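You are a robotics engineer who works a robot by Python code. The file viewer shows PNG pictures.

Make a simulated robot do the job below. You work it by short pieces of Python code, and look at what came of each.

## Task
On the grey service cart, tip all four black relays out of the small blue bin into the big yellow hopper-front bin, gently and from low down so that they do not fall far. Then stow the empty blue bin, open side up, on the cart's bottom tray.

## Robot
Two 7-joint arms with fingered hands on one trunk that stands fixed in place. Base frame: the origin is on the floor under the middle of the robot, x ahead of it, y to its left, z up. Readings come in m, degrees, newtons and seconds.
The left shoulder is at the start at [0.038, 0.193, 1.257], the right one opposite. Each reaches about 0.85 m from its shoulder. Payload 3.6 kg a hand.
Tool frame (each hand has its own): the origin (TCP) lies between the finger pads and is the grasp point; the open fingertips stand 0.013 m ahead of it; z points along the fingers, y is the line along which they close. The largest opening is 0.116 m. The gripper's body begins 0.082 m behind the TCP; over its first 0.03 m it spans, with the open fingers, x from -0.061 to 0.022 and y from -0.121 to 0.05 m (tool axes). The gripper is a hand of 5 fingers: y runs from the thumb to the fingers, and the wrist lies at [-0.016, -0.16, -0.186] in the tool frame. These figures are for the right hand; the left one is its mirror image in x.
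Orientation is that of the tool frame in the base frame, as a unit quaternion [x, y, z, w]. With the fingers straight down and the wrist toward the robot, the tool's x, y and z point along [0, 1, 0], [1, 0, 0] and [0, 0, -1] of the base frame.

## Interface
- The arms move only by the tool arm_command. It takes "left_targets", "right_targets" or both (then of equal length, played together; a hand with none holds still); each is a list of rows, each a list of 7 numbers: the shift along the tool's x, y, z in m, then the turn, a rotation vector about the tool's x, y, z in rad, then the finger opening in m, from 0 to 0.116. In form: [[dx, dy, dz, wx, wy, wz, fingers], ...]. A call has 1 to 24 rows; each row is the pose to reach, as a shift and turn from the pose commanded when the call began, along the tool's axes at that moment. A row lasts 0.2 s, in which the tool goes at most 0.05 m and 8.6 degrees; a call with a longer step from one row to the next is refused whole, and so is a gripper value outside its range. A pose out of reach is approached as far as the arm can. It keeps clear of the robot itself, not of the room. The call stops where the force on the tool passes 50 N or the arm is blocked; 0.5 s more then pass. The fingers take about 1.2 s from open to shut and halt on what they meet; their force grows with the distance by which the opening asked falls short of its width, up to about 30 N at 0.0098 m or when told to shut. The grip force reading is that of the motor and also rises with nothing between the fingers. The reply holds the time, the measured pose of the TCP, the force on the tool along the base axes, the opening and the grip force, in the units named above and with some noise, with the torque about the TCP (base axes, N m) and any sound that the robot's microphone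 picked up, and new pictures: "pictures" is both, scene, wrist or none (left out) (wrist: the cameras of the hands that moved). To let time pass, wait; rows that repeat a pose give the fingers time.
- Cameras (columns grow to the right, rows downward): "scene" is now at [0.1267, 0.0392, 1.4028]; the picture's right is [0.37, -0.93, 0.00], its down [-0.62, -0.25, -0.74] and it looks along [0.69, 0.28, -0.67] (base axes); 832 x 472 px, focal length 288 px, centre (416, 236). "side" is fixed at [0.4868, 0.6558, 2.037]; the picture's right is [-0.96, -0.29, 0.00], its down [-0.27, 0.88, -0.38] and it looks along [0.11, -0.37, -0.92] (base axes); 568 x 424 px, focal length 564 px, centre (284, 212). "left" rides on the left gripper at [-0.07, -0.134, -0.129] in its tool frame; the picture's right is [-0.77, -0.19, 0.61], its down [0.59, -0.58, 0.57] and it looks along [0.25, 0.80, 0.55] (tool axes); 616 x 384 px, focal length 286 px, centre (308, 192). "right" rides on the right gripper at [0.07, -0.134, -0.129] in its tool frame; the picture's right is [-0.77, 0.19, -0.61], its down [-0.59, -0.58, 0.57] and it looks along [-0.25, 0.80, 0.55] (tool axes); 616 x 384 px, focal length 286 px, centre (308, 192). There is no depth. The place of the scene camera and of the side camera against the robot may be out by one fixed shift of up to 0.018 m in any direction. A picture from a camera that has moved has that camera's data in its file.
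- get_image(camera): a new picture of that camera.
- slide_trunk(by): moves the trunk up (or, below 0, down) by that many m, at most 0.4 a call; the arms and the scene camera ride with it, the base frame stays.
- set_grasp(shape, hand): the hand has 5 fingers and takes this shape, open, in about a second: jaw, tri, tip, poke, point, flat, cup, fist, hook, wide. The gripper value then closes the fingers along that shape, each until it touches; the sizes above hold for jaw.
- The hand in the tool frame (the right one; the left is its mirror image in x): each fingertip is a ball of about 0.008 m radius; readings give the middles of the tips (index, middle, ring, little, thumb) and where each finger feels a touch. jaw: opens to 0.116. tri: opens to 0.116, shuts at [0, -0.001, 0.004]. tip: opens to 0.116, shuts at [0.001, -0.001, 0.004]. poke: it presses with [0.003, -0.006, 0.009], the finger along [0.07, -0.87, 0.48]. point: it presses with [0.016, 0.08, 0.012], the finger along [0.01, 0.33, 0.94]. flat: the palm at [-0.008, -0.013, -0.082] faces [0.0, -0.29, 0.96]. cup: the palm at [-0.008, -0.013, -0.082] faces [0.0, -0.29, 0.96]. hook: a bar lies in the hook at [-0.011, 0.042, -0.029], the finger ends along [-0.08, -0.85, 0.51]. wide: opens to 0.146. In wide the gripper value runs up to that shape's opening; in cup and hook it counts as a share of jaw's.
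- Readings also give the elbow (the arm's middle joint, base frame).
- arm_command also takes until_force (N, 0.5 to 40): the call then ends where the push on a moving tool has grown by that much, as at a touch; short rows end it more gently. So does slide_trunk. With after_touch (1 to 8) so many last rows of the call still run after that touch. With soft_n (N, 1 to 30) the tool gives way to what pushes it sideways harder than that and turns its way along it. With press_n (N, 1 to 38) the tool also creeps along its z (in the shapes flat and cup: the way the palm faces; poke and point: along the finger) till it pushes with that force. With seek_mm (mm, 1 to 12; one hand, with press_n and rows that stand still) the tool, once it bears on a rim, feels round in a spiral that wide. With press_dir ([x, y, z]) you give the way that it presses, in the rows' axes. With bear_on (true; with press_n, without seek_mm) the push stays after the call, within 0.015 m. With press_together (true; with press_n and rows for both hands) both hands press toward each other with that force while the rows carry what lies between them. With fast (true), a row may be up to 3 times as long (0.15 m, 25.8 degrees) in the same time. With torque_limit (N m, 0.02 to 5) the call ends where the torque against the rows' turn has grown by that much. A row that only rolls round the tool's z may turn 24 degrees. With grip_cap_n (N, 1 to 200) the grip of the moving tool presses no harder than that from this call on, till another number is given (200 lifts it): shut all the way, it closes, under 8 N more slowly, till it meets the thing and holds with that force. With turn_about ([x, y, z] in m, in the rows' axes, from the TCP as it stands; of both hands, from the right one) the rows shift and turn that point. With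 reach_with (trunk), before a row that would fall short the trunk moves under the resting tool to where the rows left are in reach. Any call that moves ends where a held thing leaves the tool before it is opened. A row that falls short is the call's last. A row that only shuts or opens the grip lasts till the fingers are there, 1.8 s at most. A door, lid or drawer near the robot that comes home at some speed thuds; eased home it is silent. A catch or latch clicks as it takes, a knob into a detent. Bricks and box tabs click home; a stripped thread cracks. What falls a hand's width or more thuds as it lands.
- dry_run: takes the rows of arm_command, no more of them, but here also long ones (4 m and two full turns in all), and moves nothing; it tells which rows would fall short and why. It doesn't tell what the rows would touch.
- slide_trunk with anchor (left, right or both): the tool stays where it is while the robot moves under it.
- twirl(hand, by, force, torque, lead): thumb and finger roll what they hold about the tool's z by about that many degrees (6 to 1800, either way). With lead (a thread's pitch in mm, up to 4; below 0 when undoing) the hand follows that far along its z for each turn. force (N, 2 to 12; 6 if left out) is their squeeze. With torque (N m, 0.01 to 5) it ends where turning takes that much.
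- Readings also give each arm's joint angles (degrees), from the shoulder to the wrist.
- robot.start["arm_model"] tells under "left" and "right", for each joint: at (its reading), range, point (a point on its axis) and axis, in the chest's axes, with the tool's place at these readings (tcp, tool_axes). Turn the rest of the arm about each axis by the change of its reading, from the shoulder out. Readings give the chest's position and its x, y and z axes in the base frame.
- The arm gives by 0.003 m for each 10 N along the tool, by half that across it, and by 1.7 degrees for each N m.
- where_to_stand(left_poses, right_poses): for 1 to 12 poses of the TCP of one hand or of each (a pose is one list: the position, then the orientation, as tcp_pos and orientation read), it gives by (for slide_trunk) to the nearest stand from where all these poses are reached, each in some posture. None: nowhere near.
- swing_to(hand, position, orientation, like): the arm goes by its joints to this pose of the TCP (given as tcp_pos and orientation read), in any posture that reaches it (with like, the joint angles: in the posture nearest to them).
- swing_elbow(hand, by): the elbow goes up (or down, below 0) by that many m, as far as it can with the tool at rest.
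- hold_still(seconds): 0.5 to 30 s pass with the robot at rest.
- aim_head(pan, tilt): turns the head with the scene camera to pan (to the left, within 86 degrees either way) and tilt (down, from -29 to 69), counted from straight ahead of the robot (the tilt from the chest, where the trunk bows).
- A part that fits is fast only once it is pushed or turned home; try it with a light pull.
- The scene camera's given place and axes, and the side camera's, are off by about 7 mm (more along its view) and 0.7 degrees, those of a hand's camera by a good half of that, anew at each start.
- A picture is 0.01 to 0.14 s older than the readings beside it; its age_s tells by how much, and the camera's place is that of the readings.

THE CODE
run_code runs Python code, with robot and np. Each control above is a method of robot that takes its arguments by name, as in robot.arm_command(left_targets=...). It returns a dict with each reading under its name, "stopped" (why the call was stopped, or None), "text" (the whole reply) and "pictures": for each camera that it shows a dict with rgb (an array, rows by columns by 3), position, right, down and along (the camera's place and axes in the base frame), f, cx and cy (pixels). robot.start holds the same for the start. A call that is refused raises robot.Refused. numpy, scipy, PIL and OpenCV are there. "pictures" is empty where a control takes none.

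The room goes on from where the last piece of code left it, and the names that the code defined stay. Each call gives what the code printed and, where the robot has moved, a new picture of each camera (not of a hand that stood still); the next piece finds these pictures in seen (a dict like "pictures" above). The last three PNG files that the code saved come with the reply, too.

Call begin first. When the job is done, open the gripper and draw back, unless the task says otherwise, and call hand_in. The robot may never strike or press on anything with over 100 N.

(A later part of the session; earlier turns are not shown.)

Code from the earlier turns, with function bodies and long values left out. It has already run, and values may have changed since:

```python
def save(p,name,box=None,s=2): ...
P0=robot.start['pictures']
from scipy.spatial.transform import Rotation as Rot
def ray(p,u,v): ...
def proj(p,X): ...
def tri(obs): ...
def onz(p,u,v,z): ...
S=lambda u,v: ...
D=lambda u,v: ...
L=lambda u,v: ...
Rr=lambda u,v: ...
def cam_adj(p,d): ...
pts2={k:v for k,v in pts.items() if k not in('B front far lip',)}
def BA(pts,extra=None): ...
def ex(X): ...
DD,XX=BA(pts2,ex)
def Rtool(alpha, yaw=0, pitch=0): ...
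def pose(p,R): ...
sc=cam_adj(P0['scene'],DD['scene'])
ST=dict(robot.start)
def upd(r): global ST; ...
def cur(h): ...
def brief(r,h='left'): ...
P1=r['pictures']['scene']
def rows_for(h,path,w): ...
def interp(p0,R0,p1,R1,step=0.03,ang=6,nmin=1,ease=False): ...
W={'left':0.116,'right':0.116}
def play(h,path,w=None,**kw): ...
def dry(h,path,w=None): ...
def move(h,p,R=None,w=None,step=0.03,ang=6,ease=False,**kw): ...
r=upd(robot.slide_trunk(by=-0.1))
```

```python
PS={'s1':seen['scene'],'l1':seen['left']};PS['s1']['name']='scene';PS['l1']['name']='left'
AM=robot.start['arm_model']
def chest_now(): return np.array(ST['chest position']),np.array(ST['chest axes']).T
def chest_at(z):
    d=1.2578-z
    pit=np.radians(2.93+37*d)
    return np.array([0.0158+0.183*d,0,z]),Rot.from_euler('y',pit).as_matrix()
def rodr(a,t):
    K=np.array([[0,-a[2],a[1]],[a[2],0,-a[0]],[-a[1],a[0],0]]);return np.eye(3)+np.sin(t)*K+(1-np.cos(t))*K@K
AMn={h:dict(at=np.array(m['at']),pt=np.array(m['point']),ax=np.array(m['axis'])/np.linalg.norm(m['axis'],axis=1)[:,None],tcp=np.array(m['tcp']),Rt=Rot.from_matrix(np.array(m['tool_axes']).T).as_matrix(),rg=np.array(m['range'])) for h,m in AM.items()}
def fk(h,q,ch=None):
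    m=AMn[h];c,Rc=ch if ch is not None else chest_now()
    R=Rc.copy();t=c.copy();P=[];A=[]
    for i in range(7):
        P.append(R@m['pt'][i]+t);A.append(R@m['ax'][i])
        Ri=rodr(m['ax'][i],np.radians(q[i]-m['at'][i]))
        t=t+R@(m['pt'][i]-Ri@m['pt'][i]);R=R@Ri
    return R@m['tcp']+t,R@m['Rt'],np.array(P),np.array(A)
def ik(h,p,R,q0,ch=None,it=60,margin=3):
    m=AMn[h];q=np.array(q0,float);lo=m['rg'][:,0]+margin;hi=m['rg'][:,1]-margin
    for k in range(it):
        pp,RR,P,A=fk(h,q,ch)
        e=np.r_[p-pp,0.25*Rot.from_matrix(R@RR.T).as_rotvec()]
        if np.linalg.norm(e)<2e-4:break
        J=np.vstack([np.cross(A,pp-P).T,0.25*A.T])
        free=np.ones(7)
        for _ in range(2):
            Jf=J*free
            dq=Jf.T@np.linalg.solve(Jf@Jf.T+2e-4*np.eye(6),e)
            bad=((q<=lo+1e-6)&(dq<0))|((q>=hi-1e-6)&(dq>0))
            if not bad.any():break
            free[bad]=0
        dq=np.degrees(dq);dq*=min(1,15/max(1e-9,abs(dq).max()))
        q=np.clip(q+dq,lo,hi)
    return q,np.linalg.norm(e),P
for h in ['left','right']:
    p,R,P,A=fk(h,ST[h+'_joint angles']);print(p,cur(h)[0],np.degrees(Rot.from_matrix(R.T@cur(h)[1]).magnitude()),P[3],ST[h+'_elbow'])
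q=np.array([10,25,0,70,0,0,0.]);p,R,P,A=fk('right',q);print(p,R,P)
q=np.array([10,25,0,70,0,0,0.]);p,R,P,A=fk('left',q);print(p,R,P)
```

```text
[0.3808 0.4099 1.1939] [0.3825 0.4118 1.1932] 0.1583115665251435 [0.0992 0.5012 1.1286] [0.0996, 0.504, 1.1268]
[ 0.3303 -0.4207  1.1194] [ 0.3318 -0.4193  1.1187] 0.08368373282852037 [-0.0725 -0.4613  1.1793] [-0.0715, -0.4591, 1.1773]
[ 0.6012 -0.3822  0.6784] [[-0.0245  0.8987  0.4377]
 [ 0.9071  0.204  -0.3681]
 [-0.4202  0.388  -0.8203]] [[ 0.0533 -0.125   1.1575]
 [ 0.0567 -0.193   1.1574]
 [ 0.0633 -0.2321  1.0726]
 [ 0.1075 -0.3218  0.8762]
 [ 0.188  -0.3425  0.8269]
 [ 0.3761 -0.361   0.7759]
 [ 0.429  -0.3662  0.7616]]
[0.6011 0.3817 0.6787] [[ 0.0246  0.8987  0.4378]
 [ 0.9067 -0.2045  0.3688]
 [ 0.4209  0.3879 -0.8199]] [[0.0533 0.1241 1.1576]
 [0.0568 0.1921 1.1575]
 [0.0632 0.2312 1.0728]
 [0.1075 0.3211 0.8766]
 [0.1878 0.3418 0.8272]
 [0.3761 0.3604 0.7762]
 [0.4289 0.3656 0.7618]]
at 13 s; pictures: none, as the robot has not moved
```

```python
rng=np.random.default_rng(0)
def sols(h,p,R,ch=None,n=25,margin=3):
    out=[];m=AMn[h]
    for i in range(n):
        q0=np.array([rng.uniform(-20,100),rng.uniform(0,100),rng.uniform(-70,70),rng.uniform(20,120),rng.uniform(-120,120),rng.uniform(-90,90),rng.uniform(-120,120)])
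        q,e,P=ik(h,np.array(p),R,q0,ch,margin=margin)
        if e<1e-3: out.append((q,P))
    return out
def show(s,k=6):
    s=sorted(s,key=lambda t:t[1][3][2])
    for q,P in s[::max(1,len(s)//k)]: print(np.round(q),'elb',np.round(P[3],2),'wr',np.round(P[5],2))
for p,R in [([0.50,-0.30,1.0],Rtool(90,35,10)),([0.52,-0.28,1.05],Rtool(90,45,10))]:
    print(p);show(sols('right',p,R))
    print(dry('right',[(np.array(p),R)]))
```

```text
[0.5, -0.3, 1.0]
[  34.   22.   44.  116.   58. -112.  -32.] elb [ 0.23 -0.31  0.92] wr [ 0.35 -0.42  1.16]
[ 14.  52.  24. 115.  81. -75. -18.] elb [ 0.12 -0.44  0.98] wr [ 0.35 -0.42  1.16]
[ -7.  99.   7. 113. -58.  25. 149.] elb [ 0.08 -0.5   1.2 ] wr [ 0.35 -0.42  1.16]
[-60. 110.  50. 110. -27.  17. 123.] elb [ 0.09 -0.49  1.26] wr [ 0.35 -0.42  1.16]
[ 115.   14.  126.  116.  -59. -111. -136.] elb [ 0.38 -0.15  1.26] wr [ 0.35 -0.42  1.16]
[ -11.  121.   -6.  113. -161.  -16.  -97.] elb [ 0.11 -0.47  1.3 ] wr [ 0.35 -0.42  1.16]
every row is in reach
right fingertips at the last pose, as now bent (base frame): [[0.548, -0.256, 1.005], [0.559, -0.271, 1.005], [0.569, -0.286, 1.01], [0.575, -0.302, 1.029], [0.446, -0.338, 0.983]]
[0.52, -0.28, 1.05]
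[  41.   31.   38.  106. -112.  112.  151.] elb [ 0.26 -0.34  0.96] wr [ 0.4  -0.43  1.21]
[  34.   42.   29.  106. -102.   98.  155.] elb [ 0.22 -0.39  0.98] wr [ 0.4  -0.43  1.21]
[ 25.  62.  16. 105.  94. -75. -24.] elb [ 0.17 -0.46  1.04] wr [ 0.4  -0.43  1.21]
[ 20.  91.  -5. 105. -57.  45. 145.] elb [ 0.12 -0.5   1.17] wr [ 0.4  -0.43  1.21]
[ 51. 105. -48. 107. -34.  34. 128.] elb [ 0.12 -0.49  1.24] wr [ 0.4  -0.43  1.21]
[ 68. 106. -67. 107. -31.  33. 125.] elb [ 0.12 -0.49  1.25] wr [ 0.4  -0.43  1.21]
[-60. 116.  57. 100. 161. -32. -64.] elb [ 0.12 -0.47  1.27] wr [ 0.4  -0.43  1.21]
[ -21.  129.    6.  102. -160.  -32.  -95.] elb [ 0.14 -0.44  1.33] wr [ 0.4  -0.43  1.21]
every row is in reach
right fingertips at the last pose, as now bent (base frame): [[0.56, -0.228, 1.055], [0.574, -0.241, 1.055], [0.586, -0.255, 1.059], [0.595, -0.268, 1.079], [0.473, -0.327, 1.033]]
at 13 s; pictures: scene, side
```

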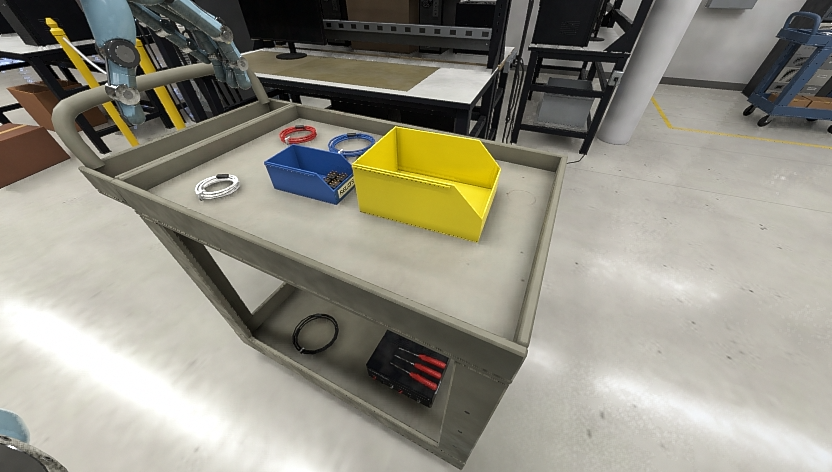

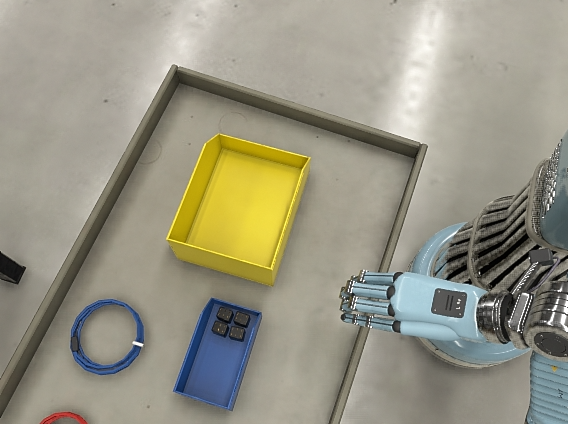

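```python
pp=pose([0.52,-0.30,1.05],Rtool(90,45,10))
r=upd(robot.swing_to(hand='right',position=pp[:3],orientation=pp[3:],like=[25,62,16,105,94,-75,-24]));brief(r,'right')
r=move('left',[0.58,0.50,1.08],Rtool(80,0,10))
PS['l2']=robot.get_image(camera='left')['pictures']['left']
r=upd(robot.slide_trunk(by=-0.13,anchor='left'));brief(r);brief(r,'right');print(r['chest axes'])
```

```text
stop: None | t 16.9 | pos [0.5208, -0.2997, 1.0503] q [0.381, 0.92, 0.081, 0.037] F [-1.1, -0.8, 0.0] T [0.01, 0.0, 0.0] w 0.1157 g 0.1 
   j [20.4, 71.8, 12.4, 102.2, 104.2, -66.3, -29.0] elb [0.1402, -0.4847, 1.077] chest [0.0341, 0.0002, 1.1598]
err mm [ 0.3  0.  -1.6] deg 0.53
stop: None | t 19.1 | pos [0.5803, 0.5, 1.0784] q [0.709, 0.695, -0.004, 0.123] F [-0.1, -0.5, 0.9] T [0.0, -0.05, 0.02] w 0.1161 g 0.0 
   j [26.1, 69.3, 22.9, 82.0, 77.2, -69.7, -4.7] elb [0.1588, 0.4791, 1.0717] chest [0.0346, -0.0008, 1.1573]
stop: None | t 21.7 | pos [0.5801, 0.5004, 1.0788] q [0.708, 0.695, -0.002, 0.123] F [-0.3, 0.7, -0.5] T [0.01, -0.02, 0.03] w 0.1161 g 0.0 
   j [38.4, 84.6, 27.8, 78.6, 85.1, -80.4, 0.2] elb [0.1974, 0.4925, 1.0224] chest [0.075, 0.0004, 1.0291]
stop: None | t 21.7 | pos [0.5202, -0.3, 0.9211] q [0.382, 0.92, 0.083, 0.034] F [-0.8, 0.0, 0.9] T [-0.01, 0.0, 0.0] w 0.1157 g 0.1 
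   j [18.3, 67.2, 27.8, 109.5, 101.4, -73.1, -25.1] elb [0.1578, -0.4785, 0.9131] chest [0.075, 0.0004, 1.0291]
[[0.969, 0.0, -0.247], [0.0, 1.0, 0.0], [0.247, 0.0, 0.969]]
at 22 s; pictures: scene, right, left, side
```

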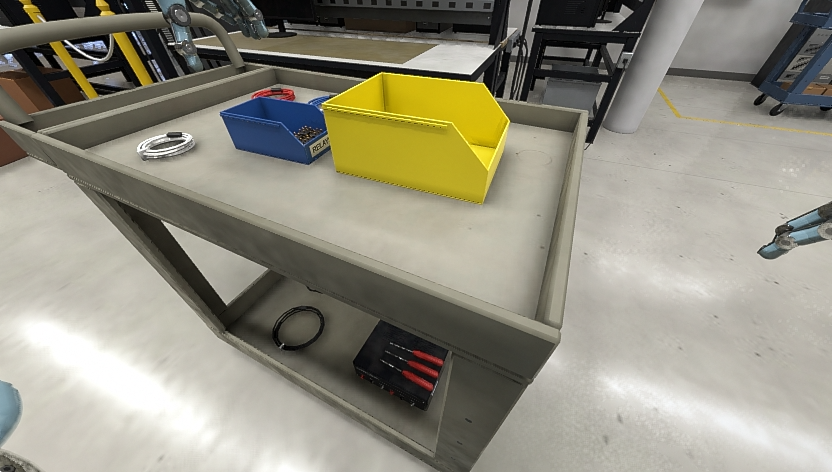

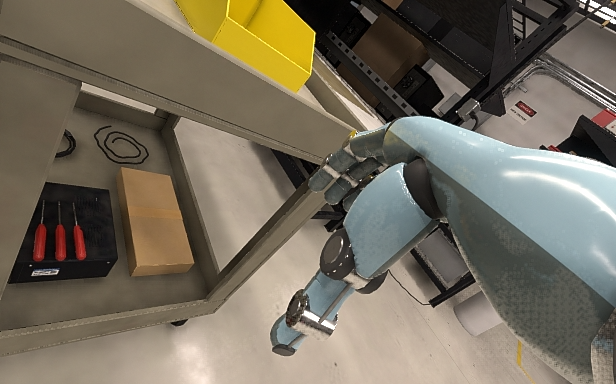

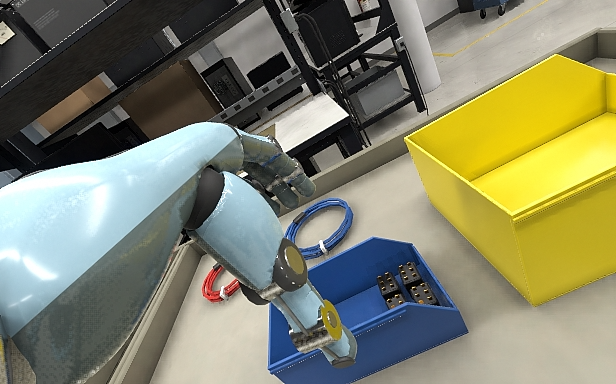

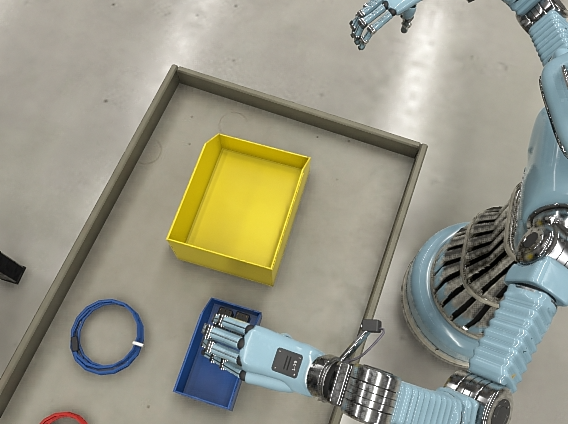

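```python
PS['l3']=seen['left'];PS['r3']=seen['right'];PS['s3']=seen['scene']
for k,p in PS.items():p['name']={'l':'left','r':'right','s':'scene'}[k[0]]
print(PS['s3']['position'],PS['s1']['position'],P1['position'])
save(PS['l3'],'a.png',(250,40,616,384),4)
save(PS['r3'],'b.png',(0,0,340,384),4)
save(PS['s3'],'c.png',(190,60,610,472),4)
```

```text
[0.2054 0.0387 1.1687] [0.1515 0.0387 1.3024] [0.0945 0.0303 1.3658]
at 22 s; pictures: a.png, b.png, c.png
```

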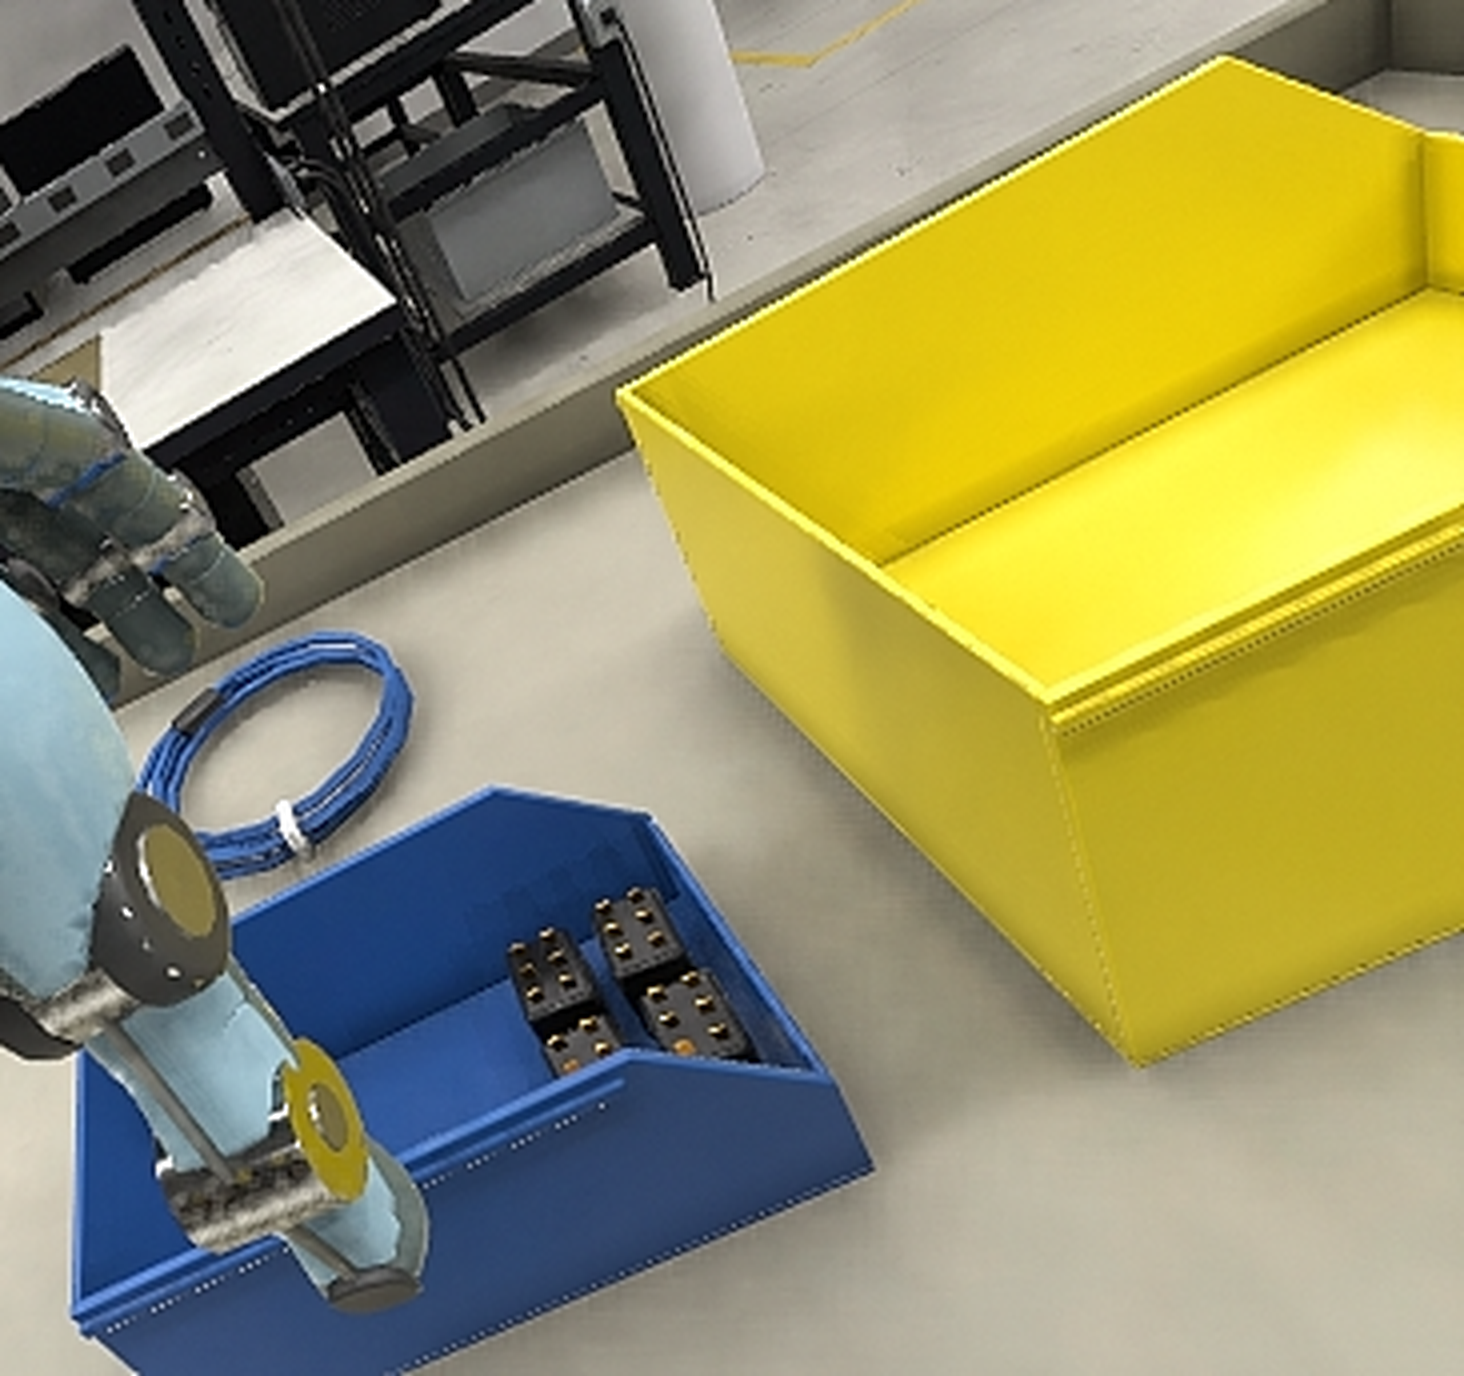

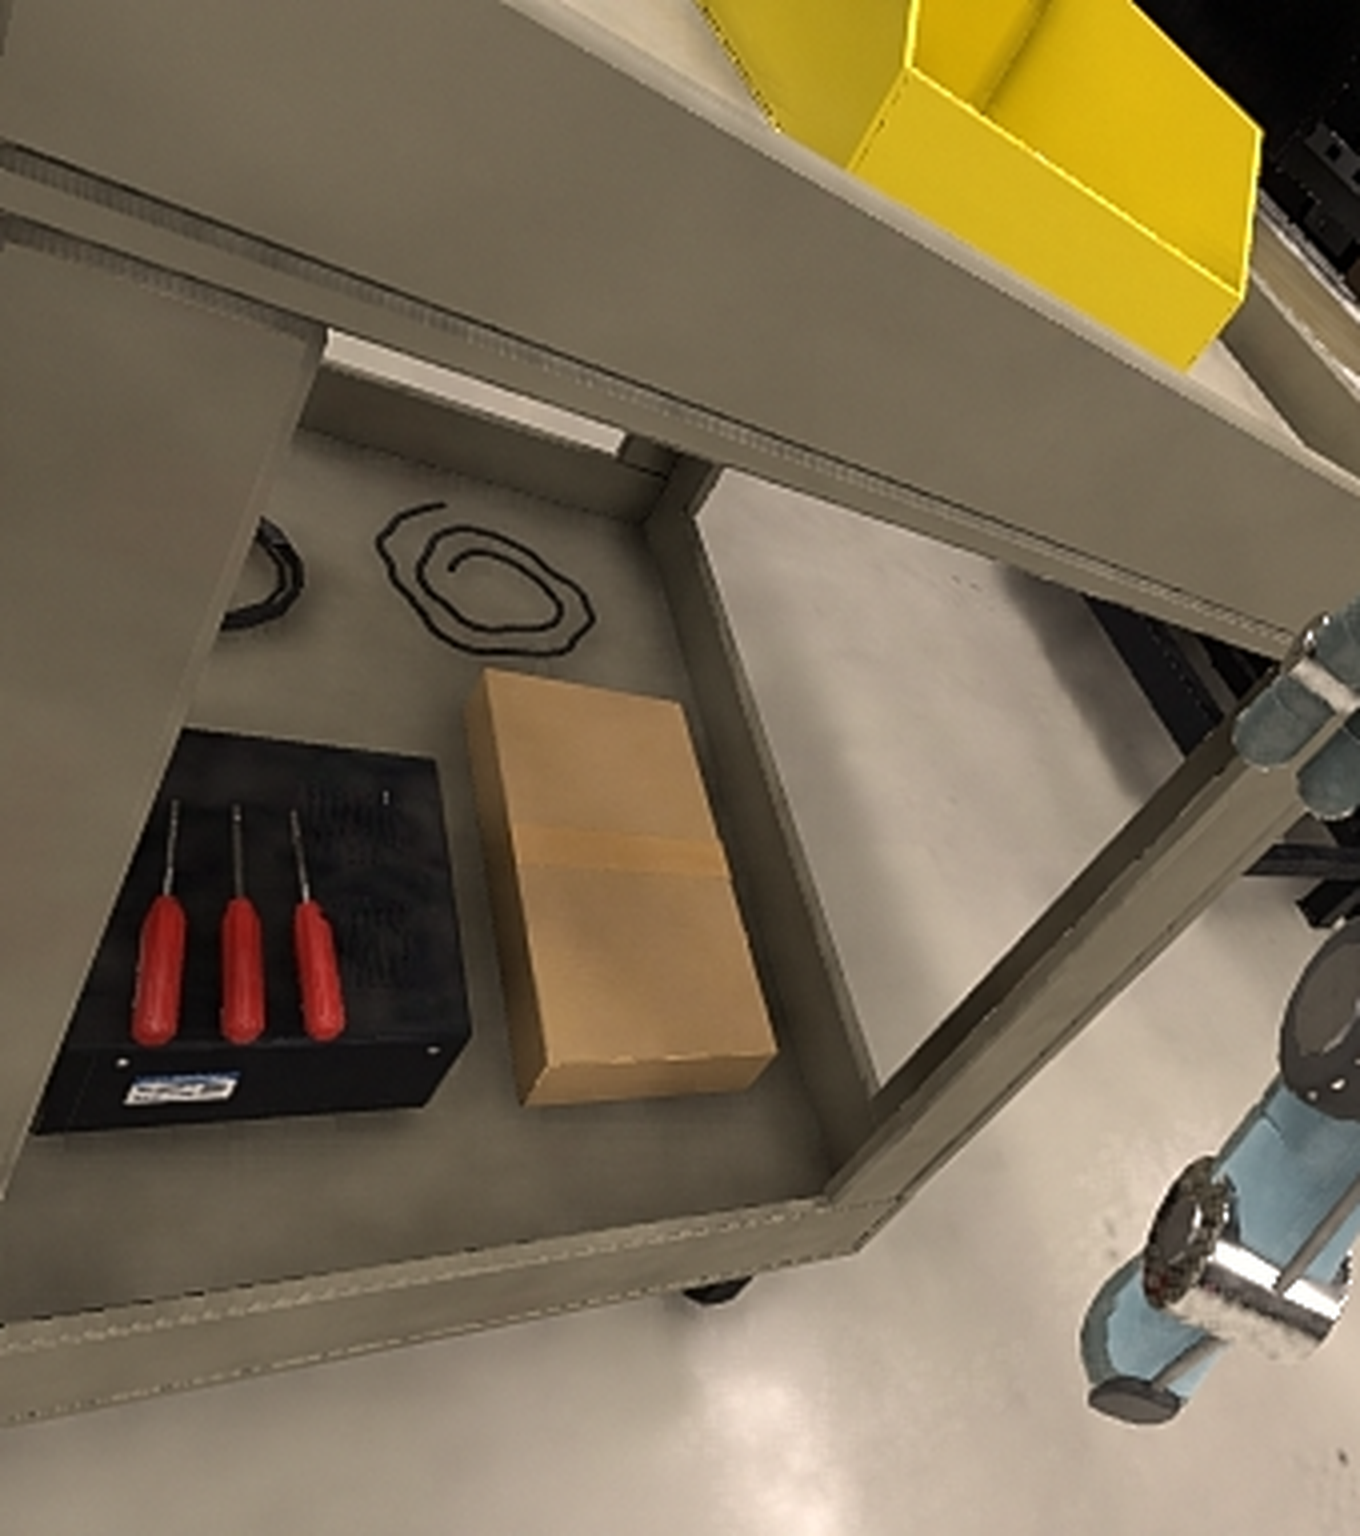

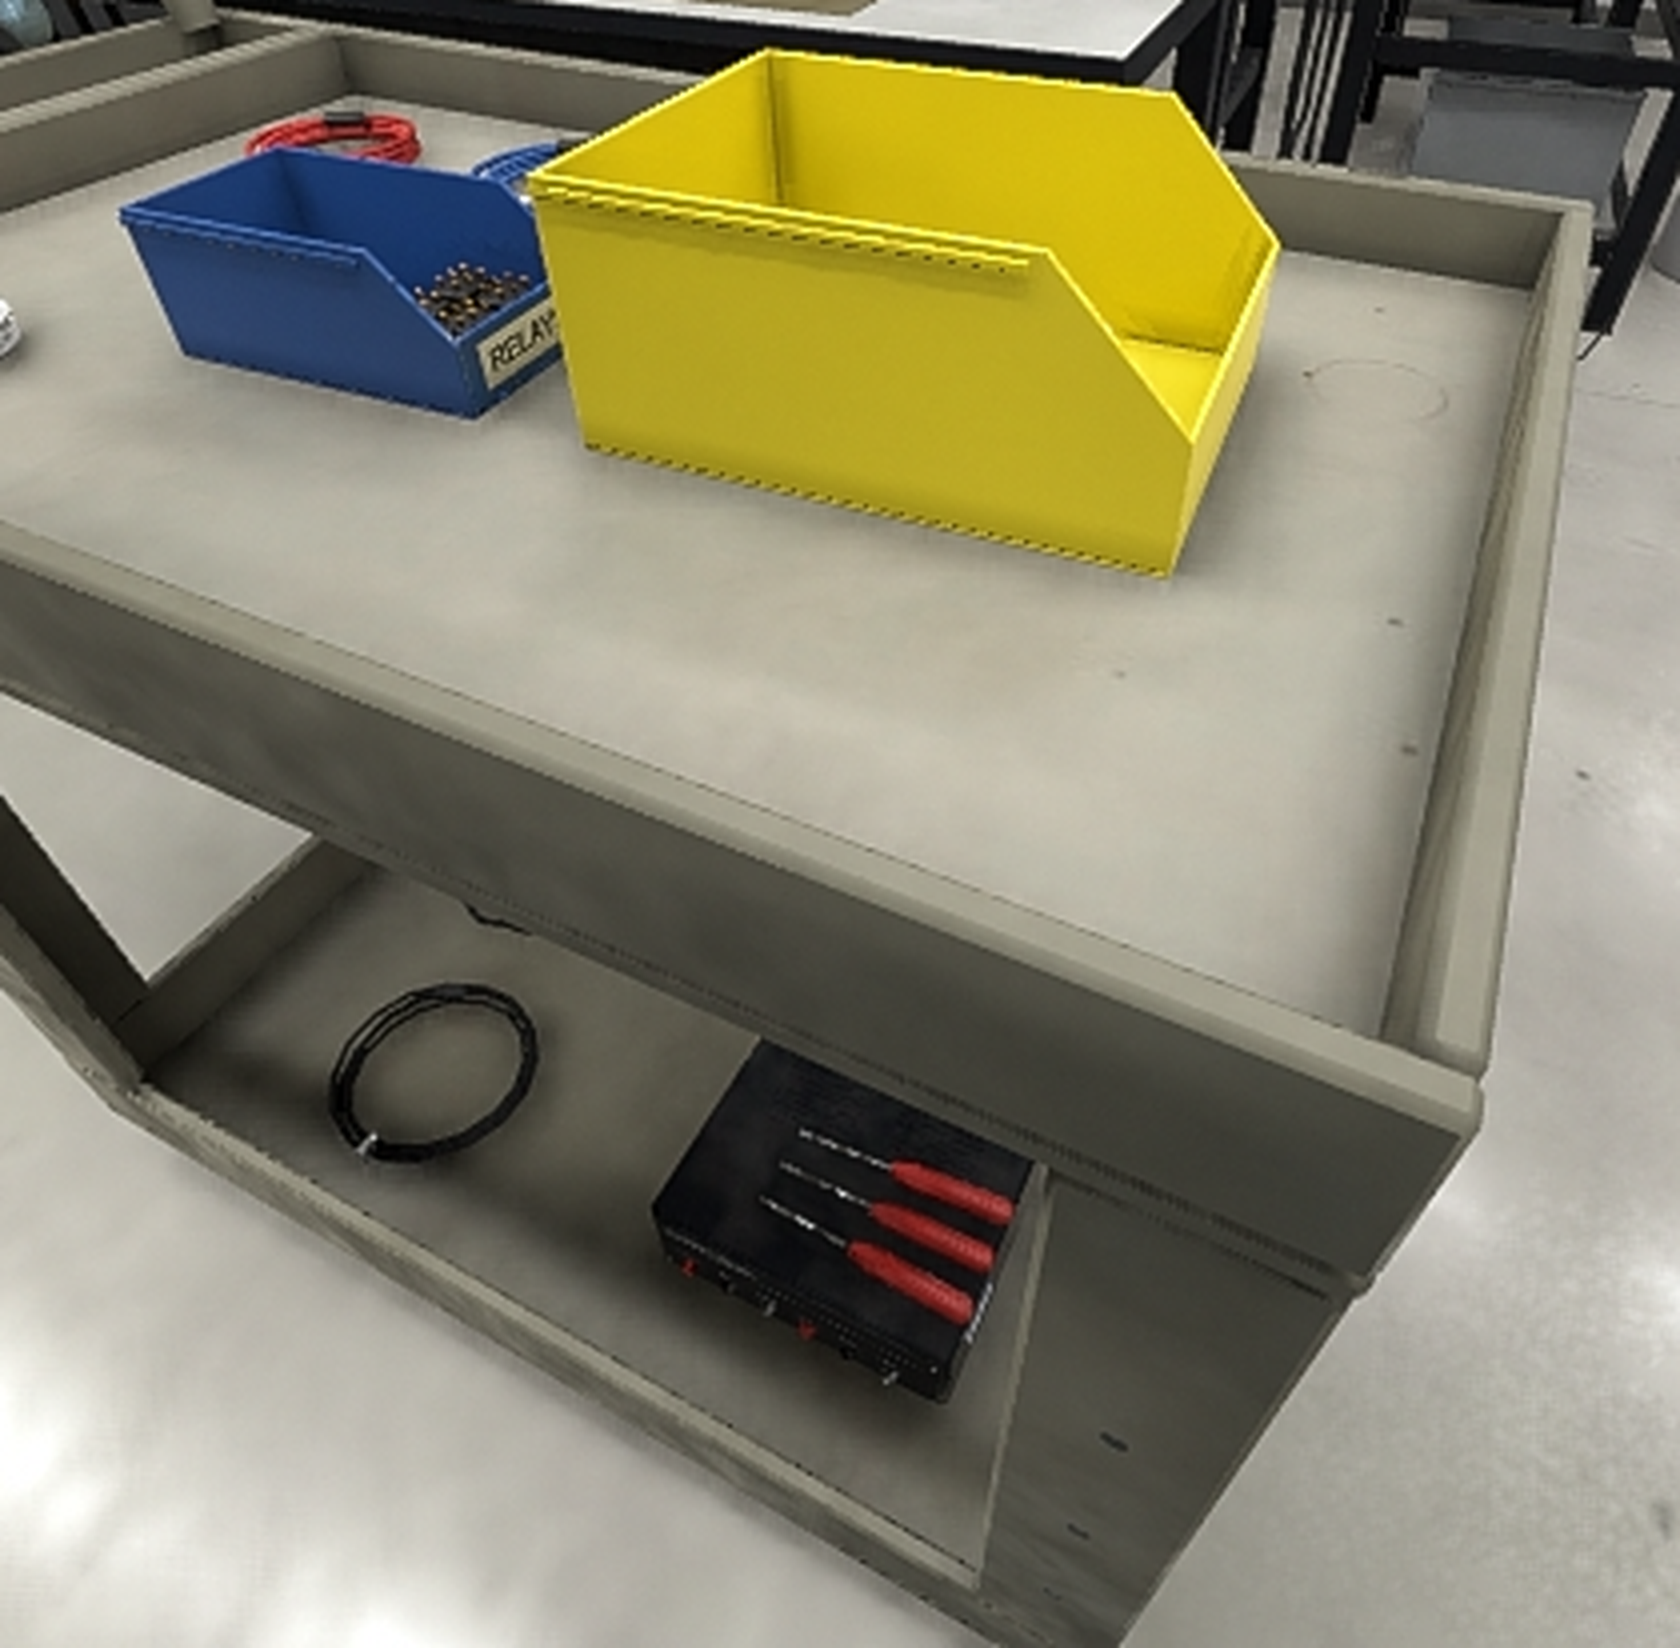

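```python
L3=lambda u,v:(PS['l3'],250+u/4,40+v/4)
R3=lambda u,v:(PS['r3'],u/4,v/4)
S3=lambda u,v:(PS['s3'],190+u/4,60+v/4)
pts3={k:list(v) for k,v in pts2.items()}
add={'Y back near top':[L3(1047,700),S3(530,179)],'Y back far top':[L3(620,390),S3(770,49)],'Y front far lip':[S3(1279,243),R3(1241,296)],
'Y front near lip':[S3(1191,441),R3(909,68)],'Y near chamf':[S3(1049,249)],'Y far chamf':[L3(1223,57),S3(1174,93),R3(1262,131)],'Y back near bot':[L3(1139,1067),S3(586,448)],
'Y front near bot':[S3(1170,577)],'B back near top':[L3(73,1311),S3(121,210)],'B back far top':[S3(279,149)],'B front near lip':[L3(832,1075),S3(461,341)],'B front near bot':[L3(875,1168),S3(474,418)],
'B far chamf':[L3(494,787),S3(497,178)],'B near chamf':[L3(632,1049),S3(364,247)],'cart far right':[S3(1590,202)],'cart near right':[S3(1482,1090)]}
for k,v in add.items():pts3[k]+=v
pts3['B front far lip']=[D(637,773),L(384,582),L3(651,815)]
pts3['B back near bot']=[S3(184,354),S(636,405)]
pts3['screw1 tip']=[R3(176,801),S3(761,1199),S(944,868)]
pts3['screw2 tip']=[R3(236,805),S3(780,1163),S(957,849)]
pts3['screw3 tip']=[R3(294,812),S3(799,1132),S(965,827)]
pts3['screw1 end']=[R3(155,1040),S3(970,1313),S(1070,937)]
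pts3['box near left top']=[S3(653,1208),S(877,873)]
pts3['coil tie']=[S3(367,1146),S(695,834)]
def ex(X):
    t=[X[k][2] for k in['Y back near top','Y back far top','Y near chamf','Y far chamf']]
    b=[X[k][2] for k in['B back near top','B back far top','B near chamf','B far chamf']]
    f=[X[k][2] for k in['Y back near bot','Y front near bot','B front near bot','B back near bot']]
    return list((np.array(t)-np.mean(t))/0.001)+list((np.array(b)-np.mean(b))/0.001)+list((np.array(f)-np.mean(f))/0.001)+[(X['cart far right'][2]-X['cart near right'][2])/.002]
DD,XX=BA(pts3,ex)
def C(p,n=None): return cam_adj(p,DD[n or p['name']])
```

```text
Y back near top [0.597  0.3585 1.0065] [[0.1, 0.3], [-0.3, 0.2], [-1.7, 0.0], [0.4, 0.1], [0.1, -0.6]]
Y back far top [0.8059 0.3585 1.0068] [[0.5, -0.1], [-0.1, -0.6], [0.1, -0.1], [-0.1, -0.3], [0.1, 0.2], [-0.7, 0.3]]
Y front far lip [0.8053 0.0822 0.9453] [[-0.4, -0.0], [0.1, -0.3], [0.5, 0.6], [0.3, -0.1], [-0.5, -0.2], [0.2, 0.2]]
Y front near lip [0.5995 0.0824 0.945 ] [[0.1, 0.3], [0.1, 0.7], [-1.1, 0.2], [0.5, 1.1], [0.2, -0.6], [-0.1, 0.0]]
Y near chamf [0.5982 0.1427 1.0068] [[1.1, -0.3], [-0.2, -0.3], [-0.3, 0.0], [-0.1, 0.4]]
Y far chamf [0.8061 0.1431 1.0068] [[-0.0, 0.2], [-0.6, 0.6], [0.0, 0.0], [0.1, -0.0], [0.1, -0.3], [0.1, -0.1], [-0.3, 0.3]]
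Y back near bot [0.597  0.3589 0.8839] [[0.1, 0.1], [0.9, 0.7], [-0.4, 0.3], [0.1, -0.4], [0.3, -0.2]]
Y front near bot [0.5989 0.0805 0.8839] [[-0.2, 0.3], [0.2, 0.1], [-0.2, -0.1], [0.3, -0.8]]
B back near top [0.5985 0.6123 0.9609] [[0.0, 0.2], [-1.9, -0.1], [0.4, 0.2], [-0.5, -0.3]]
B back far top [0.7042 0.6122 0.9602] [[0.4, -0.3], [0.5, 0.5], [0.3, -0.7]]
B front near lip [0.6014 0.4238 0.9213] [[-1.3, -0.4], [-0.4, 0.2], [-0.2, -0.5], [0.4, -0.2], [-0.3, 1.3]]
B front near bot [0.599  0.4248 0.8847] [[0.1, 0.6], [0.7, 0.4], [-0.4, -0.1], [0.2, 0.1]]
B far chamf [0.7039 0.4649 0.9604] [[-0.4, -0.1], [-0.2, 0.4], [1.5, -1.8], [-1.7, -0.1], [1.0, 0.3]]
B near chamf [0.6    0.4622 0.9611] [[-0.8, -2.0], [1.2, -0.3], [-0.2, 0.2], [0.4, 0.9]]
cart far right [ 0.9681 -0.0694  0.9307] [[-0.1, -1.5], [0.3, -0.0], [0.6, -0.5], [-0.3, -1.1], [-0.1, 0.3]]
cart near right [ 0.3684 -0.0293  0.9327] [[0.1, 0.9], [-0.9, -1.0], [-0.3, -0.0]]
B front far lip [0.7029 0.4244 0.9211] [[-0.1, 0.4], [-0.2, -0.2], [0.3, -0.1]]
B back near bot [0.5996 0.6145 0.8842] [[0.0, 0.1], [-0.0, -0.1]]
screw1 tip [0.5338 0.294  0.2706] [[0.0, -0.0], [0.0, -0.0], [-0.1, 0.1]]
screw2 tip [0.563  0.2905 0.2736] [[-0.0, -0.0], [0.4, 0.5], [-0.5, -0.6]]
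screw3 tip [0.5953 0.2914 0.2678] [[-0.1, 0.0], [-0.0, 0.1], [0.1, -0.2]]
screw1 end [0.5165 0.116  0.2677] [[0.1, -0.0], [-0.3, -0.1], [0.3, 0.3]]
box near left top [0.5054 0.3789 0.2432] [[0.0, -0.1], [-0.0, 0.1]]
coil tie [0.4732 0.6552 0.1997] [[-0.0, 0.1], [0.0, -0.1]]
{'scene': array([ 0.    ,  0.0051,  0.0029, -0.0077, -0.    ,  0.004 ]), 'side': array([-0.0028, -0.0022,  0.0311,  0.0014,  0.0039,  0.0019]), 'left': array([ 0.0009, -0.0009,  0.0005,  0.0017, -0.0085, -0.0025]), 'right': array([-0.0007,  0.0019, -0.0025, -0.0008, -0.0118, -0.0013])}
at 22 s; pictures: none, as the robot has not moved
```

```python
ZT=0.884
def chest_at(z):
    d=1.2578-z
    pit=np.radians(2.93+37.1*d+96.6*d*(d-0.098))
    return np.array([0.303*np.sin(pit),0,z]),Rot.from_euler('y',pit).as_matrix()
RB0=np.array([[0,-1,0],[1,0,0],[0,0,1.]]).T
def RB(yaw,th=0,beta=0):
    return Rot.from_euler('z',yaw,degrees=True).as_matrix()@RB0@Rot.from_euler('x',-beta,degrees=True).as_matrix()@Rot.from_euler('y',th,degrees=True).as_matrix()
def RTB(al):
    a=np.radians(al);return np.array([[-np.sin(a),0,-np.cos(a)],[0,1,0],[np.cos(a),0,-np.sin(a)]]).T
BL,BW,BH,BLIP=0.189,0.105,0.076,0.037
def seg(a,b,n=12): return np.linspace(a,b,n)
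def binpts(L=BL,Wd=BW,H=BH,lip=BLIP,ch=0.039,n=14):
    pr=[(-L/2,0),(L/2,0),(L/2,lip),(L/2-ch,H),(-L/2,H)];o=[]
    for s in(-1,1):
        for i in range(5):
            a,b=pr[i],pr[(i+1)%5];o.append(seg([a[0],s*Wd/2,a[1]],[b[0],s*Wd/2,b[1]],n))
    for i in(0,1,2,4):o.append(seg([pr[i][0],-Wd/2,pr[i][1]],[pr[i][0],Wd/2,pr[i][1]],n))
    return np.vstack(o)
BP=binpts()
# yellow walls as a dense point set
from scipy.spatial import cKDTree
def ywalls():
    o=[]
    for y in np.arange(0.082,0.3595,0.004):
        top=min(1.007,0.945+(y-0.082))
        for z in np.r_[np.arange(0.884,top,0.004),top]:o+=[[0.598,y,z],[0.806,y,z]]
    for x in np.arange(0.598,0.807,0.004):
        for z in np.r_[np.arange(0.884,1.007,0.004),1.007]:o.append([x,0.3585,z])
        for z in np.r_[np.arange(0.884,0.945,0.004),.945]:o.append([x,0.082,z])
    return np.array(o)
YT=cKDTree(ywalls())
# rough left hand: spheres in tool frame
HS=[]
for x in(-0.009,0.01,0.028,0.046):
    for y,z in[(0.062,0.004),(0.072,-0.02),(0.068,-0.05),(0.04,-0.085)]:HS.append([x,y,z,0.012])
for y,z,r_ in[(-0.062,0.003,.011),(-0.072,-0.03,.016),(-0.07,-0.06,.02),(-0.07,-0.09,.024),(-0.10,-0.11,.024)]:HS.append([0,y,z,r_])
for x in(0,0.04):
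    for y,z in[(0,-0.105),(-0.05,-0.125),(-0.10,-0.15)]:HS.append([x,y,z,0.025])
HS.append([0.016,-0.16,-0.186,0.055]);HS.append([-0.07,-0.134,-0.129,0.03]);HS.append([-0.04,-0.14,-0.16,0.02])
HS=np.array(HS)
LIP=np.array([BL/2,0,BLIP])
def tool_from_lip(lip,Rb,G):
    gp,gR=G;return lip+Rb@(gp-LIP),Rb@gR
def clear(lip,Rb,G):
    p,R=tool_from_lip(lip,Rb,G)
    b=(BP-LIP)@Rb.T+lip;h=HS[:,:3]@R.T+p
    dh=YT.query(h)[0]-HS[:,3]
    return YT.query(b)[0].min(),b[:,2].min()-ZT,dh.min(),int(dh.argmin()),(h[:,2]-HS[:,3]).min()
G=(np.array([-0.055,0,0.053]),RTB(42))
sched=[(0,0.17,1.08),(20,0.19,1.04),(40,0.21,0.99),(60,0.24,0.95),(75,0.255,0.93),(90,0.265,0.918),(105,0.27,0.915),(120,0.27,0.915),(135,0.27,0.92)]
for zc in[1.03,1.13]:
 for yaw in[-15,0,15]:
  print('---',zc,yaw)
  q=np.array([38,70,20,80,20,-50,0.]);ch=chest_at(zc)
  for th,y,z in sched:
    lip=np.array([0.70,y,z]);Rb=RB(yaw,th);p,R=tool_from_lip(lip,Rb,G)
    q,e,P=ik('left',p,R,q,ch)
    print(th,np.round(p,3),np.round(q),round(e,4),'elb',np.round(P[3],2),np.round(clear(lip,Rb,G),3))
```

```text
--- 1.03 -15
0 [0.739 0.314 1.096] [108.  56.  -0.   5.  73. -89. -14.] 0.0134 elb [0.38 0.35 1.1 ] [ 0.036  0.159  0.04  12.     1.047]
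20 [0.735 0.32  1.106] [109.  56.  -7.  17.  66. -89. -16.] 0.0002 elb [0.37 0.33 1.15] [ 0.041  0.121  0.062 12.     1.069]
40 [0.727 0.311 1.098] [ 95.  58.  -9.  53.  63. -91.  -6.] 0.0 elb [0.37 0.36 1.08] [ 0.034  0.078  0.069 12.     1.076]
60 [0.716 0.299 1.087] [ 89.  60. -15.  74.  55. -92.  -3.] 0.0 elb [0.37 0.38 1.06] [0.028 0.047 0.069 0.    1.07 ]
75 [0.706 0.277 1.079] [ 87.  60. -22.  88.  47. -94.   0.] 0.0002 elb [0.37 0.38 1.05] [0.032 0.036 0.064 0.    1.059]
90 [0.696 0.25  1.068] [ 87.  59. -30.  99.  37. -97.   2.] 0.0002 elb [0.37 0.37 1.05] [ 0.041  0.034  0.059 16.     1.047]
105 [0.686 0.218 1.055] [  89.   56.  -41.  107.   25. -102.    3.] 0.0002 elb [0.38 0.35 1.04] [ 0.034  0.031  0.044 16.     1.034]
120 [0.677 0.184 1.036] [  91.   51.  -54.  111.   12. -107.    2.] 0.0002 elb [0.4  0.33 1.04] [ 0.026  0.031  0.023 17.     0.98 ]
135 [0.67  0.157 1.014] [  92.   46.  -67.  111.   -1. -111.   -0.] 0.0001 elb [0.41 0.3  1.03] [ 0.014  0.036 -0.005 17.     0.921]
--- 1.03 0
0 [0.7   0.32  1.096] [ 75.  56.  16.  65.  70. -90.  26.] 0.0 elb [0.35 0.39 1.  ] [ 0.036  0.159  0.041 12.     1.047]
20 [0.7   0.325 1.106] [ 83.  59.   5.  66.  63. -94.  19.] 0.0002 elb [0.36 0.39 1.04] [ 0.05   0.121  0.062 12.     1.069]
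40 [0.7   0.314 1.098] [ 86.  60.  -6.  73.  55. -96.  16.] 0.0 elb [0.36 0.38 1.05] [ 0.046  0.078  0.069 12.     1.076]
60 [0.7   0.301 1.087] [ 89.  59. -18.  82.  46. -99.  14.] 0.0 elb [0.37 0.37 1.06] [0.038 0.047 0.075 0.    1.07 ]
75 [0.7   0.278 1.079] [  91.   57.  -28.   88.   37. -102.   13.] 0.0001 elb [0.38 0.36 1.06] [0.043 0.036 0.066 0.    1.059]
90 [0.7   0.249 1.068] [  94.   53.  -39.   92.   28. -106.   12.] 0.0001 elb [0.39 0.33 1.06] [0.05  0.034 0.056 0.    1.047]
105 [0.7   0.216 1.055] [  97.   48.  -50.   93.   19. -110.   10.] 0.0001 elb [0.41 0.3  1.06] [0.05  0.031 0.046 0.    1.034]
120 [0.7   0.181 1.036] [ 103.   43.  -68.   91.   16. -112.   12.] 0.0002 elb [0.42 0.27 1.08] [0.05  0.031 0.032 1.    0.98 ]
135 [0.7   0.153 1.014] [ 112.   37.  -92.   88.   21. -112.   18.] 0.0 elb [0.42 0.22 1.1 ] [ 0.049  0.036  0.021 17.     0.921]
--- 1.03 15
0 [0.661 0.314 1.096] [ 65.  51.  25.  93.  56. -97.  47.] 0.0001 elb [0.34 0.39 0.95] [ 0.036  0.159  0.04  12.     1.047]
20 [0.665 0.32  1.106] [  75.   58.   10.   88.   52. -102.   40.] 0.0 elb [0.35 0.4  1.01] [ 0.038  0.121  0.064 12.     1.069]
40 [0.673 0.311 1.098] [  84.   59.   -6.   87.   45. -106.   34.] 0.0002 elb [0.36 0.38 1.04] [ 0.03   0.078  0.07  12.     1.076]
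60 [0.684 0.299 1.087] [  91.   57.  -22.   85.   37. -109.   27.] 0.0002 elb [0.38 0.36 1.06] [ 0.028  0.047  0.071 16.     1.07 ]
75 [0.694 0.277 1.079] [  97.   53.  -34.   83.   29. -111.   23.] 0.0001 elb [0.39 0.33 1.08] [ 0.032  0.036  0.067 16.     1.059]
90 [0.704 0.25  1.068] [ 102.   48.  -48.   79.   25. -112.   21.] 0.0 elb [0.41 0.29 1.09] [0.042 0.034 0.054 0.    1.047]
105 [0.714 0.218 1.055] [ 108.   41.  -65.   73.   24. -112.   19.] 0.0 elb [0.42 0.25 1.1 ] [0.038 0.031 0.038 0.    1.034]
120 [0.723 0.184 1.036] [ 109.   31.  -75.   64.   19. -112.   15.] 0.0002 elb [0.43 0.2  1.09] [0.03  0.031 0.016 1.    0.98 ]
135 [0.73  0.157 1.014] [ 108.   22.  -84.   53.   14. -110.    9.] 0.0 elb [0.43 0.15 1.06] [ 0.018  0.036 -0.01   1.     0.921]
--- 1.13 -15
0 [0.739 0.314 1.096] [ 83.  49.   7.  20.  76. -84. -13.] 0.0205 elb [0.35 0.34 1.19] [ 0.036  0.159  0.04  12.     1.047]
20 [0.735 0.32  1.106] [ 91.  50.  -2.  18.  68. -81. -21.] 0.0002 elb [0.36 0.34 1.19] [ 0.041  0.121  0.062 12.     1.069]
40 [0.727 0.311 1.098] [ 76.  51.  -6.  55.  61. -82.  -9.] 0.0 elb [0.34 0.36 1.12] [ 0.034  0.078  0.069 12.     1.076]
60 [0.716 0.299 1.087] [ 71.  53. -13.  76.  50. -82.  -3.] 0.0 elb [0.33 0.37 1.1 ] [0.028 0.047 0.069 0.    1.07 ]
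75 [0.706 0.277 1.079] [ 69.  53. -21.  89.  39. -84.   1.] 0.0 elb [0.33 0.38 1.09] [0.032 0.036 0.064 0.    1.059]
90 [0.696 0.25  1.068] [ 69.  52. -31.  98.  26. -88.   4.] 0.0 elb [0.33 0.37 1.08] [ 0.041  0.034  0.059 16.     1.047]
105 [0.686 0.218 1.055] [ 71.  48. -42. 103.  12. -93.   5.] 0.0 elb [0.35 0.35 1.07] [ 0.034  0.031  0.044 16.     1.034]
120 [0.677 0.184 1.036] [ 72.  43. -55. 104.  -2. -98.   4.] 0.0 elb [0.36 0.32 1.06] [ 0.026  0.031  0.023 17.     0.98 ]
135 [0.67  0.157 1.014] [  73.   38.  -67.  100.  -15. -102.    3.] 0.0 elb [0.37 0.29 1.05] [ 0.014  0.036 -0.005 17.     0.921]
--- 1.13 0
0 [0.7   0.32  1.096] [ 61.  47.  19.  63.  67. -83.  17.] 0.0 elb [0.32 0.37 1.05] [ 0.036  0.159  0.041 12.     1.047]
20 [0.7   0.325 1.106] [ 66.  51.   9.  67.  59. -86.  14.] 0.0001 elb [0.32 0.38 1.08] [ 0.05   0.121  0.062 12.     1.069]
40 [0.7   0.314 1.098] [ 68.  51.  -2.  76.  49. -88.  14.] 0.0001 elb [0.33 0.38 1.09] [ 0.046  0.078  0.069 12.     1.076]
60 [0.7   0.301 1.087] [ 70.  51. -14.  84.  37. -91.  14.] 0.0001 elb [0.33 0.37 1.09] [0.038 0.047 0.075 0.    1.07 ]
75 [0.7   0.278 1.079] [ 72.  49. -25.  88.  27. -94.  14.] 0.0001 elb [0.35 0.35 1.09] [0.043 0.036 0.066 0.    1.059]
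90 [0.7   0.249 1.068] [ 76.  45. -37.  90.  17. -98.  13.] 0.0001 elb [0.36 0.33 1.09] [0.05  0.034 0.056 0.    1.047]
105 [0.7   0.216 1.055] [  79.   40.  -49.   88.    7. -102.   12.] 0.0002 elb [0.37 0.29 1.09] [0.05  0.031 0.046 0.    1.034]
120 [0.7   0.181 1.036] [  81.   33.  -60.   82.   -2. -105.   10.] 0.0 elb [0.38 0.25 1.08] [0.05  0.031 0.032 1.    0.98 ]
135 [0.7   0.153 1.014] [  82.   25.  -71.   73.   -9. -106.    8.] 0.0 elb [0.39 0.21 1.07] [ 0.049  0.036  0.021 17.     0.921]
--- 1.13 15
0 [0.661 0.314 1.096] [ 50.  40.  26.  92.  51. -87.  39.] 0.0 elb [0.29 0.36 0.98] [ 0.036  0.159  0.04  12.     1.047]
20 [0.665 0.32  1.106] [ 57.  47.  14.  90.  44. -93.  35.] 0.0 elb [0.31 0.38 1.03] [ 0.038  0.121  0.064 12.     1.069]
40 [0.673 0.311 1.098] [ 64.  49.  -1.  90.  36. -98.  31.] 0.0002 elb [0.33 0.37 1.06] [ 0.03   0.078  0.07  12.     1.076]
60 [0.684 0.299 1.087] [  71.   48.  -17.   87.   26. -101.   27.] 0.0002 elb [0.35 0.35 1.09] [ 0.028  0.047  0.071 16.     1.07 ]
75 [0.694 0.277 1.079] [  77.   44.  -29.   83.   18. -104.   24.] 0.0001 elb [0.36 0.32 1.1 ] [ 0.032  0.036  0.067 16.     1.059]
90 [0.704 0.25  1.068] [  82.   38.  -41.   76.   11. -105.   21.] 0.0 elb [0.38 0.28 1.11] [0.042 0.034 0.054 0.    1.047]
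105 [0.714 0.218 1.055] [  87.   30.  -52.   65.    4. -105.   17.] 0.0 elb [0.39 0.23 1.11] [0.038 0.031 0.038 0.    1.034]
120 [0.723 0.184 1.036] [  89.   19.  -63.   49.   -1. -102.   14.] 0.0 elb [0.39 0.17 1.1 ] [0.03  0.031 0.016 1.    0.98 ]
135 [0.73  0.157 1.014] [ 93.  -2. -71.  11.  -5. -87.  12.] 0.0002 elb [0.36 0.06 1.09] [ 0.018  0.036 -0.01   1.     0.921]
at 22 s; pictures: none, as the robot has not moved
```

```python
r=upd(robot.set_grasp(shape='wide',hand='left'));W['left']=0.146;print(r['left_fingertips'],r['left_width'])
print(dry('left',[(np.array([0.6515,0.497,1.0]),Rtool(90)),(np.array([0.6515,0.497,0.93]),Rtool(90))]))
r=move('left',[0.6515,0.497,1.03],Rtool(90))
r=move('left',[0.6515,0.497,0.985],Rtool(90),step=0.015)
def tips(h='left'):
    p,R=cur(h);return np.array(ST[h+'_fingertips'])@R.T+p
print(tips())
def grab(c):
    p=robot.get_image(camera=c)['pictures'][c];p['name']=c;return p
save(grab('side'),'a.png',(120,230,400,424),4)
save(grab('scene'),'b.png',(100,20,420,220),4)
```

```text
[[-0.0094, 0.0807, -0.0054], [0.0098, 0.08, -0.0051], [0.0274, 0.081, -0.0097], [0.0429, 0.0721, -0.0246], [-0.0004, -0.0799, -0.004]] 0.1453
every row is in reach
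left fingertips at the last pose, as now bent (base frame): [[0.731, 0.489, 0.936], [0.731, 0.508, 0.936], [0.732, 0.526, 0.941], [0.723, 0.541, 0.956], [0.571, 0.497, 0.935]]
err mm [-0.9  0.3  1.4] deg 0.3
stop: None | t 23.7 | pos [0.6506, 0.4973, 1.0314] q [0.706, 0.708, 0.001, -0.002] F [-0.7, 0.1, 0.8] T [-0.01, -0.04, 0.03] w 0.144 g 0.0 
   j [65.7, 81.2, -5.7, 67.8, 74.1, -80.4, -3.9] elb [0.2645, 0.4668, 1.0533] chest [0.0747, 0.0004, 1.0291]
err mm [ 1.4 -1.1  0.4] deg 0.3
stop: None | t 25.0 | pos [0.6529, 0.4959, 0.9854] q [0.706, 0.708, 0.002, 0.001] F [0.5, 0.0, 0.4] T [0.0, -0.02, -0.02] w 0.144 g 0.0 
   j [54.7, 80.6, -1.7, 72.9, 74.8, -74.6, -2.1] elb [0.2444, 0.4711, 1.0203] chest [0.075, 0.0004, 1.0291]
[[0.7336 0.4867 0.9911]
 [0.7347 0.5058 0.9901]
 [0.7346 0.5245 0.9956]
 [0.7297 0.5396 1.0172]
 [0.573  0.4953 0.9891]]
at 25 s; pictures: scene, left, side, a.png, b.png
```

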